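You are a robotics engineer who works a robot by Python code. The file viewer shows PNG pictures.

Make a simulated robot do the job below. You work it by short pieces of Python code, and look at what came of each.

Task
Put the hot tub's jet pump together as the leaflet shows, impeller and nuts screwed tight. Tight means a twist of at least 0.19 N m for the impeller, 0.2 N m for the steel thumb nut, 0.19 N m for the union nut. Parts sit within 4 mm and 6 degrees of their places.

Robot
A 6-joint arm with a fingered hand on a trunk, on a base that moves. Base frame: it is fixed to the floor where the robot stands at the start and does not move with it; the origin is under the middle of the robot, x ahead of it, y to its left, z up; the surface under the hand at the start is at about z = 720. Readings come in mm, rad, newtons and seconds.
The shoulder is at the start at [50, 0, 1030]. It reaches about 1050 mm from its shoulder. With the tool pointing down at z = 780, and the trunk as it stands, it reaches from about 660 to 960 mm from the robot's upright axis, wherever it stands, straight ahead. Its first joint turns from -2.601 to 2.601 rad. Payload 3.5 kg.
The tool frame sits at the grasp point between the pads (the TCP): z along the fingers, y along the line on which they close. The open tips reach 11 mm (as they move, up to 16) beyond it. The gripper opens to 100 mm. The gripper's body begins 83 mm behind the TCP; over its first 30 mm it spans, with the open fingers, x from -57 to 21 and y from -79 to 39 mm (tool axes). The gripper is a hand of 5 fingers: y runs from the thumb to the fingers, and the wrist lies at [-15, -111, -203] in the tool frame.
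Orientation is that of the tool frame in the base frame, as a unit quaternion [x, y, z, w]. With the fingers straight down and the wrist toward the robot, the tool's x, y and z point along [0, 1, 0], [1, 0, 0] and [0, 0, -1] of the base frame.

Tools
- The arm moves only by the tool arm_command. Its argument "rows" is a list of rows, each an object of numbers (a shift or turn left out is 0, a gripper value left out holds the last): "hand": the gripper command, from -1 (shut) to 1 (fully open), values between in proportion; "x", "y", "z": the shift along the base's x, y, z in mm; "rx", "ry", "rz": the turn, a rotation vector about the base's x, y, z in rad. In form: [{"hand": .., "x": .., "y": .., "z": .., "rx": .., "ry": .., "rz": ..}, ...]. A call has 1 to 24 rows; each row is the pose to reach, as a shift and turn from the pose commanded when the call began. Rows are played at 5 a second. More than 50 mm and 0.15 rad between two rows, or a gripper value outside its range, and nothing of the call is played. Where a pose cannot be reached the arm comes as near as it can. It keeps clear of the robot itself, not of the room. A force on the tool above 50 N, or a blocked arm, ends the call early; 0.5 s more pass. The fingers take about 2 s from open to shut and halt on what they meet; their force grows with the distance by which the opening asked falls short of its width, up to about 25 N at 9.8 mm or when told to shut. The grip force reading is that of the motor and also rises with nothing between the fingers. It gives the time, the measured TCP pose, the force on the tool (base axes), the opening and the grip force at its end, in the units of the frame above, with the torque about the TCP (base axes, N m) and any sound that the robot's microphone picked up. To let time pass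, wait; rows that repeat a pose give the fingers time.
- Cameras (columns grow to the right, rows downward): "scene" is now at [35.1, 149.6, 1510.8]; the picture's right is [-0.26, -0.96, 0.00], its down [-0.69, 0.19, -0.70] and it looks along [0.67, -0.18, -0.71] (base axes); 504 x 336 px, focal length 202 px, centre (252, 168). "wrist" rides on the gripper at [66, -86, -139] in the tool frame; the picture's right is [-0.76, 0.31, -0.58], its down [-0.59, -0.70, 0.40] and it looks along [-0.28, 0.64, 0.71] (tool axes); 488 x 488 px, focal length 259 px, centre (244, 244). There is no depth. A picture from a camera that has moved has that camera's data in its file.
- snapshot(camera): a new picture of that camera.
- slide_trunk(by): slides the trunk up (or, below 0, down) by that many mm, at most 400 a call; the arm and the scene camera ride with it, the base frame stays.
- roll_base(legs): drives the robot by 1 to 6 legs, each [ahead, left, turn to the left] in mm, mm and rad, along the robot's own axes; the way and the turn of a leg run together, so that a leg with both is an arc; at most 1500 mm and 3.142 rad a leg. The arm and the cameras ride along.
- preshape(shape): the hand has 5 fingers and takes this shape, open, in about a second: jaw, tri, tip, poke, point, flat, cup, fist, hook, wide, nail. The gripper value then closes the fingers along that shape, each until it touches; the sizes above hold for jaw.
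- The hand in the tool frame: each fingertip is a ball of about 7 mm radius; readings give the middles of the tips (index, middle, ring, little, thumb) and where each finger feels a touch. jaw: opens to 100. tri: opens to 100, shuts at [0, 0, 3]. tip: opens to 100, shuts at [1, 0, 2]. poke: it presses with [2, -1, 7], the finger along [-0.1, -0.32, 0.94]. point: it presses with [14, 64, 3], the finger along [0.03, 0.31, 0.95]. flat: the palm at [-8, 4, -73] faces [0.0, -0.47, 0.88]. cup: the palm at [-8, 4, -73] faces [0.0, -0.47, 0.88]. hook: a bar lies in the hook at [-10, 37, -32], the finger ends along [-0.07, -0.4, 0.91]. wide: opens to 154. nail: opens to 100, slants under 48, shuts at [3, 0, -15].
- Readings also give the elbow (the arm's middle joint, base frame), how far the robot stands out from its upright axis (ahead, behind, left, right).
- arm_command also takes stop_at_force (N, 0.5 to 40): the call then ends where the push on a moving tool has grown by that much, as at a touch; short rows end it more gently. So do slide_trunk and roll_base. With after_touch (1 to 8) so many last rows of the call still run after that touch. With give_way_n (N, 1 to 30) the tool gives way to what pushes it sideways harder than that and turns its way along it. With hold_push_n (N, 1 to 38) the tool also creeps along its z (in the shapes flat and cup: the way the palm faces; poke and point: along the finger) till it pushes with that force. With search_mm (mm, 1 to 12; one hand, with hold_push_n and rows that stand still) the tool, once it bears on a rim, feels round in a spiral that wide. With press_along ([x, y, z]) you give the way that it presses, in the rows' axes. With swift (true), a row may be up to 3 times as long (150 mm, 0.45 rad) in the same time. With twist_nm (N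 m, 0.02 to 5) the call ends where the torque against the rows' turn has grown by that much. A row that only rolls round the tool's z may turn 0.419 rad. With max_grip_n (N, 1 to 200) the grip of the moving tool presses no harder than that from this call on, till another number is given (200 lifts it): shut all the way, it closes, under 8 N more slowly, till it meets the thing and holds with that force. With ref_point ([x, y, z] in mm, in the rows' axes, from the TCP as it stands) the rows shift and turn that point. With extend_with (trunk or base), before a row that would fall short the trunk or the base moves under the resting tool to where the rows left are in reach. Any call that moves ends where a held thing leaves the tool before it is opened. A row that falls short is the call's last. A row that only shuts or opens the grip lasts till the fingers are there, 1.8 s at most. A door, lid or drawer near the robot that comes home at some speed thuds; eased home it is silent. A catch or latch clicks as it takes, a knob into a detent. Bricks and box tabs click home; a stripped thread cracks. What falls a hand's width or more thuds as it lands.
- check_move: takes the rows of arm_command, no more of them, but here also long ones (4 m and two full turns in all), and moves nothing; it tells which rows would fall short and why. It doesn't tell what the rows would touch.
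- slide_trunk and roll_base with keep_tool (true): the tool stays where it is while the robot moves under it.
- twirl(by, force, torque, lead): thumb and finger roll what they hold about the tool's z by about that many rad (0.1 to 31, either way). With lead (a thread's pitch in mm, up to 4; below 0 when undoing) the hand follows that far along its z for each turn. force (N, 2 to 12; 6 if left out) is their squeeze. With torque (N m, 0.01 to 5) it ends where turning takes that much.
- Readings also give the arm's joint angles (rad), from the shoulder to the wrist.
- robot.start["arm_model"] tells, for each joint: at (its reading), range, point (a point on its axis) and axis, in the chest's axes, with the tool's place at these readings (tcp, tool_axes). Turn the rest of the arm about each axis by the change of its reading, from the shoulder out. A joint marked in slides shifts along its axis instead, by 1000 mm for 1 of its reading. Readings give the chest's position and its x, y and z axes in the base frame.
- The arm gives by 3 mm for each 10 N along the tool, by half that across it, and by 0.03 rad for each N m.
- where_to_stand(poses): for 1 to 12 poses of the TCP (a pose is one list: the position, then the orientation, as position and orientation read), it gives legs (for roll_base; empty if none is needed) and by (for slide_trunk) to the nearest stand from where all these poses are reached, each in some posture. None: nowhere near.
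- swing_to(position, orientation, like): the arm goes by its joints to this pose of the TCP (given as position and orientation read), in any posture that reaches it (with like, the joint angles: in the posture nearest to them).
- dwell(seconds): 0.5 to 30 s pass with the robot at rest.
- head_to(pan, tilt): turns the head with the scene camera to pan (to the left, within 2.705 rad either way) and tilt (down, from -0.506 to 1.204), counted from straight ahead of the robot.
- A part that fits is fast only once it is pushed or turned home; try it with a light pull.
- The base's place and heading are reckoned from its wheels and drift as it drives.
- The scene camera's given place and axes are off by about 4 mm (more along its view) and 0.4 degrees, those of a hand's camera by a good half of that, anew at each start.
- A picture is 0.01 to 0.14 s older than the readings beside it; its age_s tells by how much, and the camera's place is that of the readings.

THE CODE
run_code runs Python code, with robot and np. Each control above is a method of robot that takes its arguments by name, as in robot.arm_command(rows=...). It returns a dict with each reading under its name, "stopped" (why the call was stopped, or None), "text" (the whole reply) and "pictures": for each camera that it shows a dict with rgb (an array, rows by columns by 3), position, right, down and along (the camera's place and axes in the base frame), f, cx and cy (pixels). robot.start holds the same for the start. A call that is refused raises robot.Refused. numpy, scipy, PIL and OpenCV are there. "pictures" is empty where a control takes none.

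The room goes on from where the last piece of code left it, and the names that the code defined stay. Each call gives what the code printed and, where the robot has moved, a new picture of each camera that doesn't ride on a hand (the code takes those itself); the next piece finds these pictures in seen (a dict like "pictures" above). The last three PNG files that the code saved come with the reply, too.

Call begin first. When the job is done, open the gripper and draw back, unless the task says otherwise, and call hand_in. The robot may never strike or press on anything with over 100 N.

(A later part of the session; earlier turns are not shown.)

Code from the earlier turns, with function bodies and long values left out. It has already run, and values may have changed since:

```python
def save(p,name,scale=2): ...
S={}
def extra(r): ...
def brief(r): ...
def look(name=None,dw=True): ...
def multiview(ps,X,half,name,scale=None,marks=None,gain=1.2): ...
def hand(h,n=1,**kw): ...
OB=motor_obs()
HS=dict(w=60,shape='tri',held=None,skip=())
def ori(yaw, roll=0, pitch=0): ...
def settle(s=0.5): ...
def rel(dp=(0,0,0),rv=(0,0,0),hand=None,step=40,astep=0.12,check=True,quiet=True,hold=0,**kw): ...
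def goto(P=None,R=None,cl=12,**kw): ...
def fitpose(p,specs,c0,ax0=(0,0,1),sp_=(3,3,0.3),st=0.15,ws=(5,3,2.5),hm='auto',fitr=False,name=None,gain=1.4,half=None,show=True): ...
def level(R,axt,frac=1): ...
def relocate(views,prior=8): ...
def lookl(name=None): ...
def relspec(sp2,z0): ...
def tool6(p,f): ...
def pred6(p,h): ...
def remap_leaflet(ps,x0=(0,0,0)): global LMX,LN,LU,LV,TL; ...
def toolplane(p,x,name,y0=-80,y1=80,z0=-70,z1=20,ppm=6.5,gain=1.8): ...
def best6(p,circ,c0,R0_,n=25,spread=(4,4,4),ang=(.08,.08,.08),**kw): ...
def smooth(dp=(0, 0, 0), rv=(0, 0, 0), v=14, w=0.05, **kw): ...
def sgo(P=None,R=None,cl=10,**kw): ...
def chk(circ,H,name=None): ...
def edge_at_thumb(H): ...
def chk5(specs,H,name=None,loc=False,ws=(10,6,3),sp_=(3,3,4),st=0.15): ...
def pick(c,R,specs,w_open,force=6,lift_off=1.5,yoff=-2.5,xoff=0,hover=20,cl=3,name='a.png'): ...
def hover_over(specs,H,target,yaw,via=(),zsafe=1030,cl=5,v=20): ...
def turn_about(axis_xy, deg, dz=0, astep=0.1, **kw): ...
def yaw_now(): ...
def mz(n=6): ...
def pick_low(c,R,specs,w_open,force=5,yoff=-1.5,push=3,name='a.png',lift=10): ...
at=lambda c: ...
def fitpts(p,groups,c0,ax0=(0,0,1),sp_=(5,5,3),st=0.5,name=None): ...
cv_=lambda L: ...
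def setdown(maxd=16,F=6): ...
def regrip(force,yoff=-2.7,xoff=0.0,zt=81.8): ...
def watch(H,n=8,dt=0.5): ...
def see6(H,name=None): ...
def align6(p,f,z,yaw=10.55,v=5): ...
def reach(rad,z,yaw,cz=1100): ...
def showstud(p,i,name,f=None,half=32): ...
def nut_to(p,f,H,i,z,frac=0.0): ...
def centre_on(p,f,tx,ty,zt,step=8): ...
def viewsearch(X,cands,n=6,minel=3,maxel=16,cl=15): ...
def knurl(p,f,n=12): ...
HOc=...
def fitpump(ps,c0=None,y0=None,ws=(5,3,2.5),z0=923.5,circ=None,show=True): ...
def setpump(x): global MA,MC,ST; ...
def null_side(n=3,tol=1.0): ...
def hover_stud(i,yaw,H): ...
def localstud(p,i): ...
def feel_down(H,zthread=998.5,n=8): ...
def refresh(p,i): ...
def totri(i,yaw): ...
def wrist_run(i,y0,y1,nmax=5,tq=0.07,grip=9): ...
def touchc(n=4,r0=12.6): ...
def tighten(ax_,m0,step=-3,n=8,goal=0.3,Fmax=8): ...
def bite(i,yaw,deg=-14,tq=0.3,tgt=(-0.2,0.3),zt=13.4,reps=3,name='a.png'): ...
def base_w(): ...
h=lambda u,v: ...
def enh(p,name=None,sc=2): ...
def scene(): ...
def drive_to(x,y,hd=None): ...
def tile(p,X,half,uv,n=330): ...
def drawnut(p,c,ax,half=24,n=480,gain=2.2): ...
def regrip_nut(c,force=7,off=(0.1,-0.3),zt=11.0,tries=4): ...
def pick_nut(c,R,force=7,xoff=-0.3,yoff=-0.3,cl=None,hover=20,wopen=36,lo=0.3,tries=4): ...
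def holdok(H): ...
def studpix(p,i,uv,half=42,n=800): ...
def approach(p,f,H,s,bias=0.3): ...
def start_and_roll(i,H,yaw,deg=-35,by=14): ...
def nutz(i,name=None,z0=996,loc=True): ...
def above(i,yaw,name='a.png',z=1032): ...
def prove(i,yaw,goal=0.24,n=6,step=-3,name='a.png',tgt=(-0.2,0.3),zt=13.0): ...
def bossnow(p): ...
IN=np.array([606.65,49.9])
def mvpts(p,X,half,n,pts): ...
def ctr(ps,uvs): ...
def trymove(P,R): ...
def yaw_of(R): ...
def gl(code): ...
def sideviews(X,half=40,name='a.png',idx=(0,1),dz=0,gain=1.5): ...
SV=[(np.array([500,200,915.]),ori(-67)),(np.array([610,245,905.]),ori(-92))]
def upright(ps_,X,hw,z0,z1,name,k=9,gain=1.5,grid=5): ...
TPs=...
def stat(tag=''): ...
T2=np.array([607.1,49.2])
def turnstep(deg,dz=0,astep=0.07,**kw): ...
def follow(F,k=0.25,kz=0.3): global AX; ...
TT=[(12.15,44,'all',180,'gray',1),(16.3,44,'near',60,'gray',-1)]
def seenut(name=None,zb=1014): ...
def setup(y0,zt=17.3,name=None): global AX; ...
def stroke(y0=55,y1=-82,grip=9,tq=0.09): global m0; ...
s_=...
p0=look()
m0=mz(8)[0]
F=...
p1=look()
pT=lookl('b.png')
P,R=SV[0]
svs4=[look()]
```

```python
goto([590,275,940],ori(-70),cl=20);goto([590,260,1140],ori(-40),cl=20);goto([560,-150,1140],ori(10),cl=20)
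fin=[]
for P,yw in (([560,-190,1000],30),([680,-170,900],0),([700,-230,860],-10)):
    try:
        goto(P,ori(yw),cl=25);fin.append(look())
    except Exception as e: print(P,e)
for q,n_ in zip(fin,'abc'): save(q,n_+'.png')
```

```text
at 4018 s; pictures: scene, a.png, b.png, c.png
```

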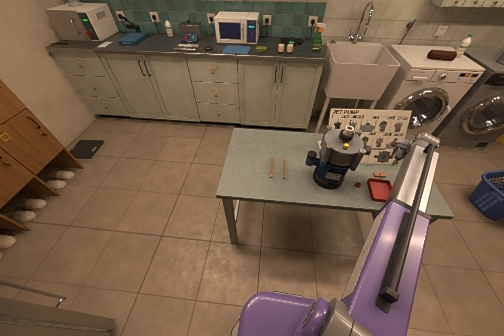

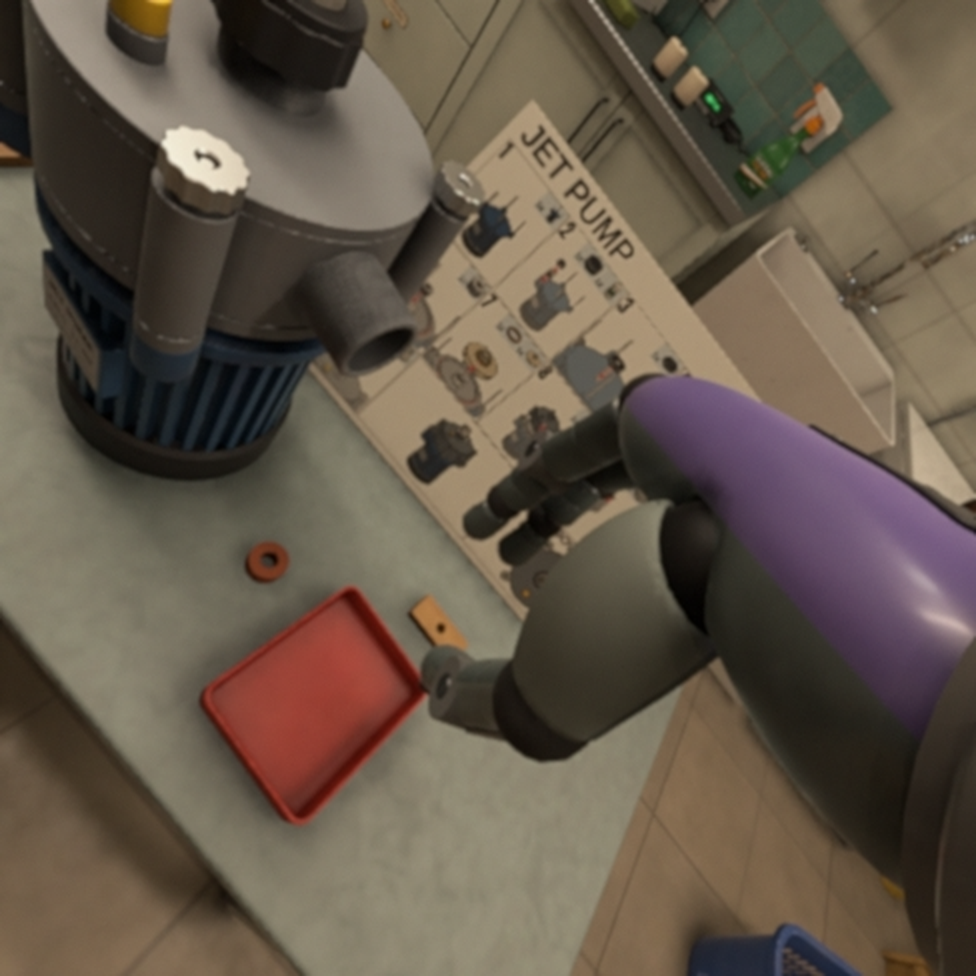

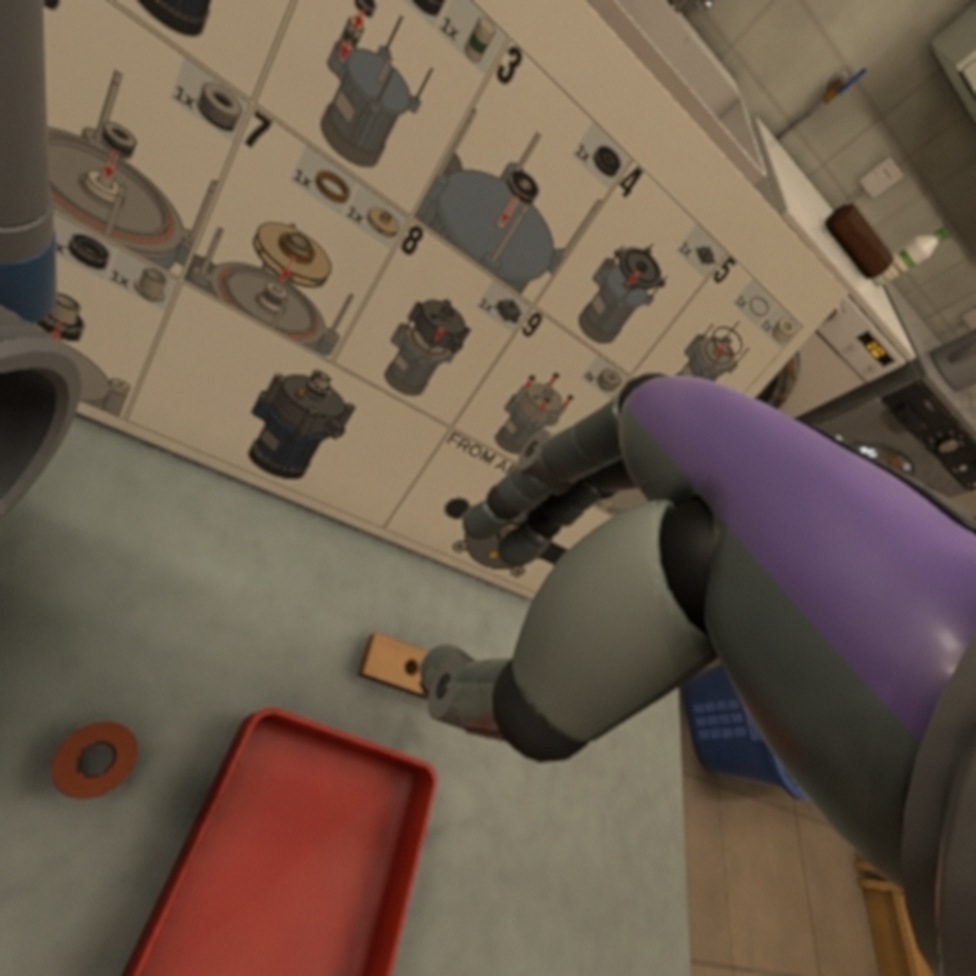

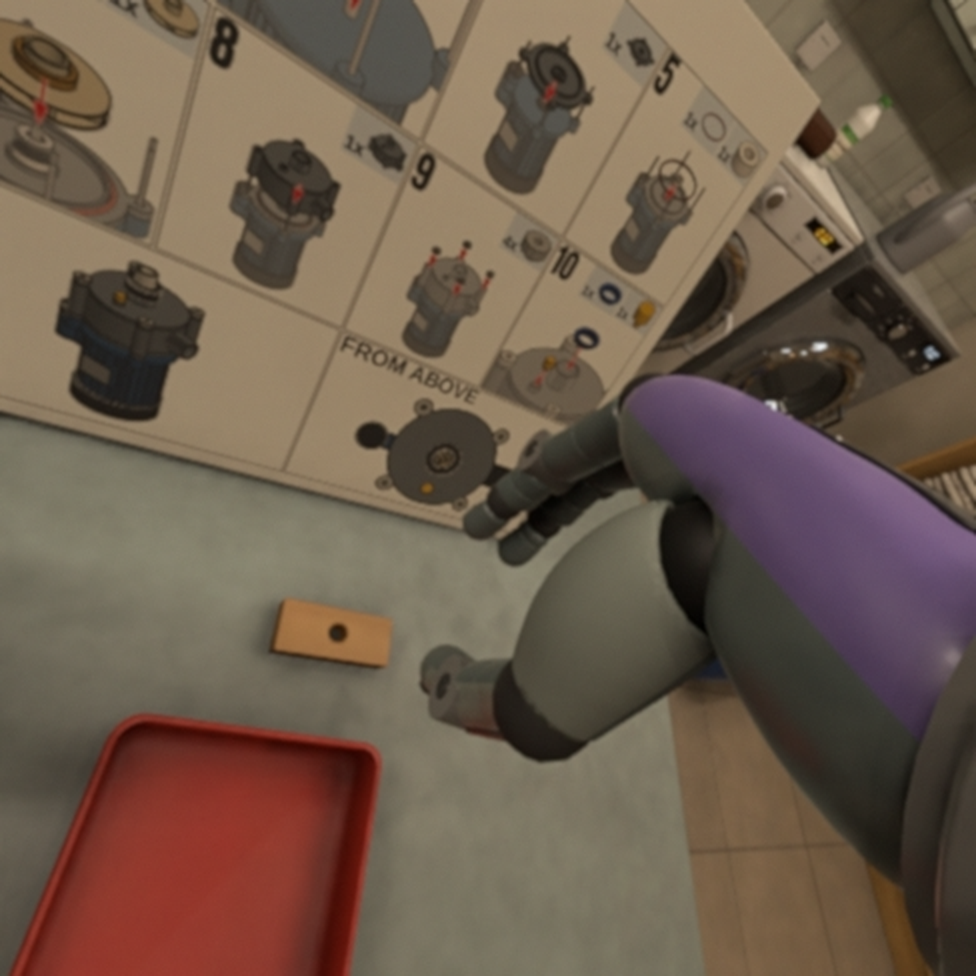

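```python
goto([620,-200,1000],ori(0),cl=25);goto([570,-170,1150],ori(10),cl=25)
goto([630,60,1150],ori(0),cl=25);p=lookl('a.png')
x=fitpump([p],circ=[c_ for c_ in HOc if c_[2]>10 and c_[2]!=17.6])
ft=fitpose(p,TT+[TPs[0]],[*T2,1015.5],sp_=(3,3,0.3),st=0.001,ws=(5,3,2))
hand(1,3,max_grip_n=200);HS['w']=100
goto([500,250,1200],ori(15),cl=25);settle();brief(S['r']);p=look('b.png')
```

```text
pump [607.11, 49.53, 3.96] med 0.38 263
c [606.77, 49.26, 1015.55] tilt deg [-0.0, 0.0] r  109 / 110 med 0.13
t 4030.5 pos [ 499.3  249.  1199.4] F [-0.11, -0.12, 0.32] M [0.03, 0.01, -0.01] w 99.9 g 0.1 stop None []
at 4031 s; pictures: scene, a.png, b.png
```

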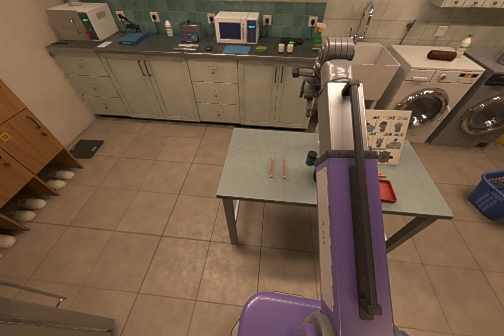

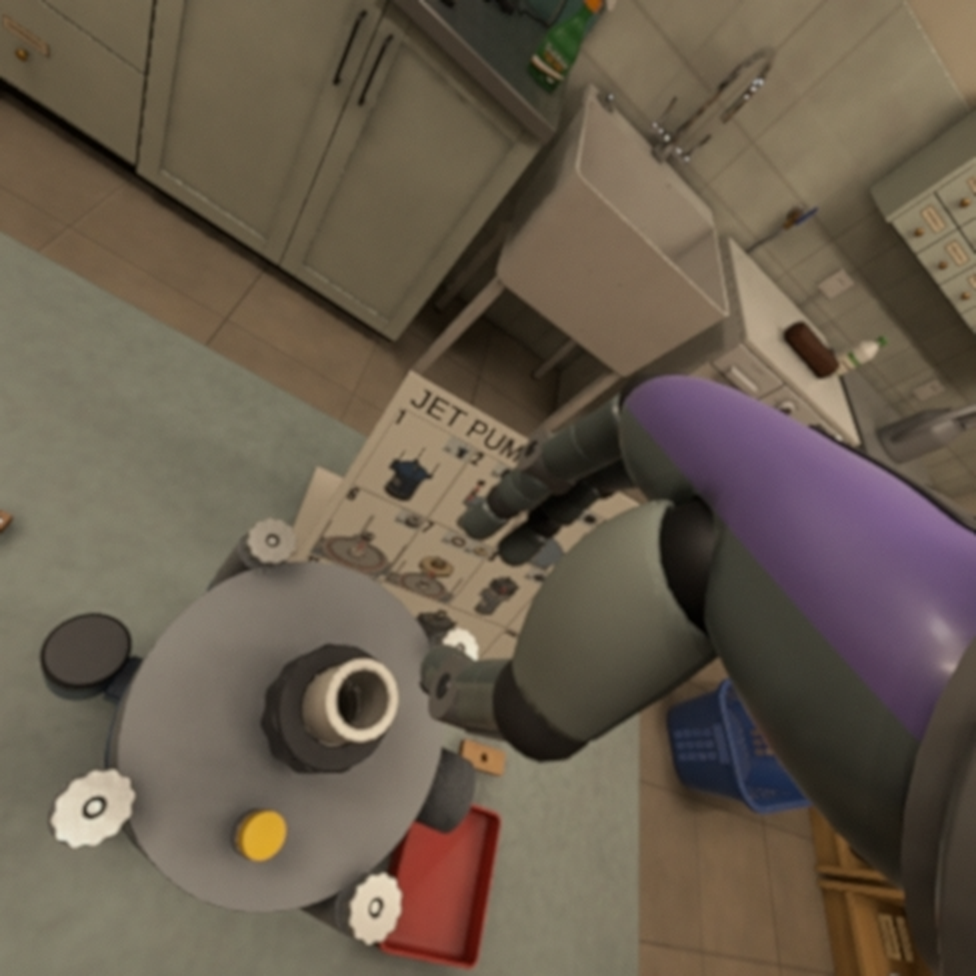

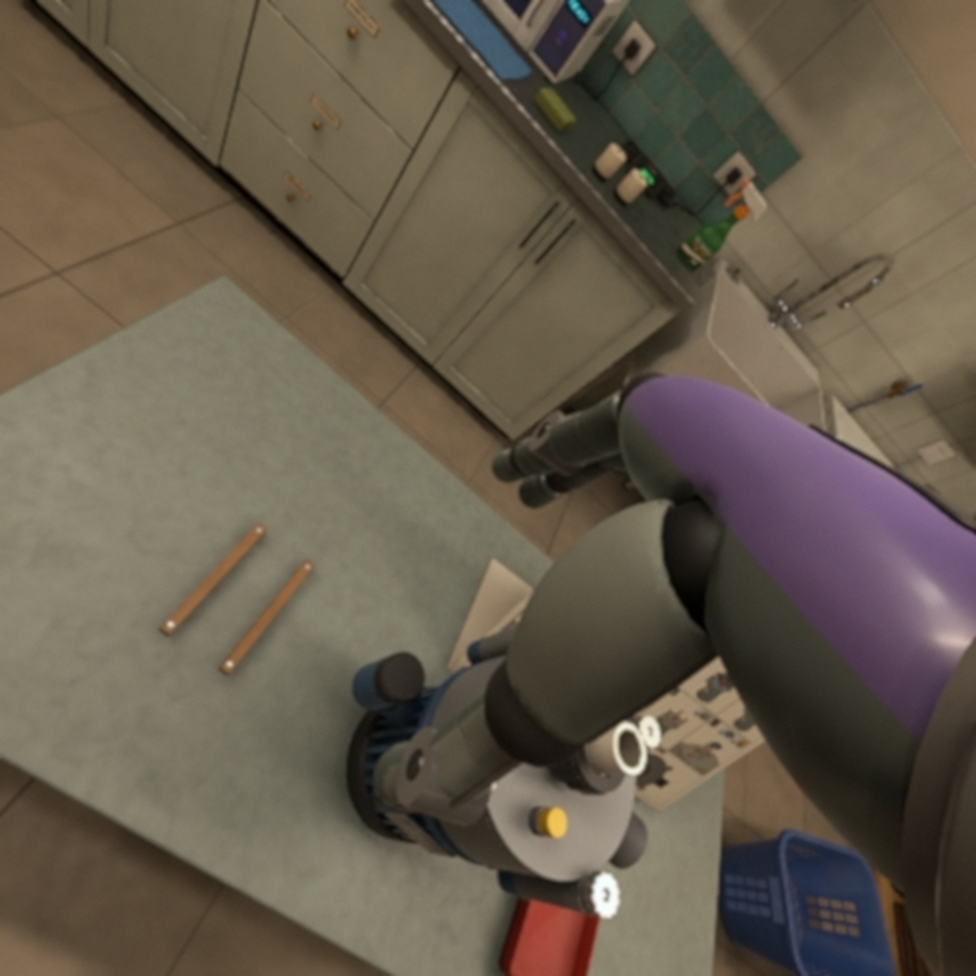

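Request:
hand_in()

```text
Handed in.
```

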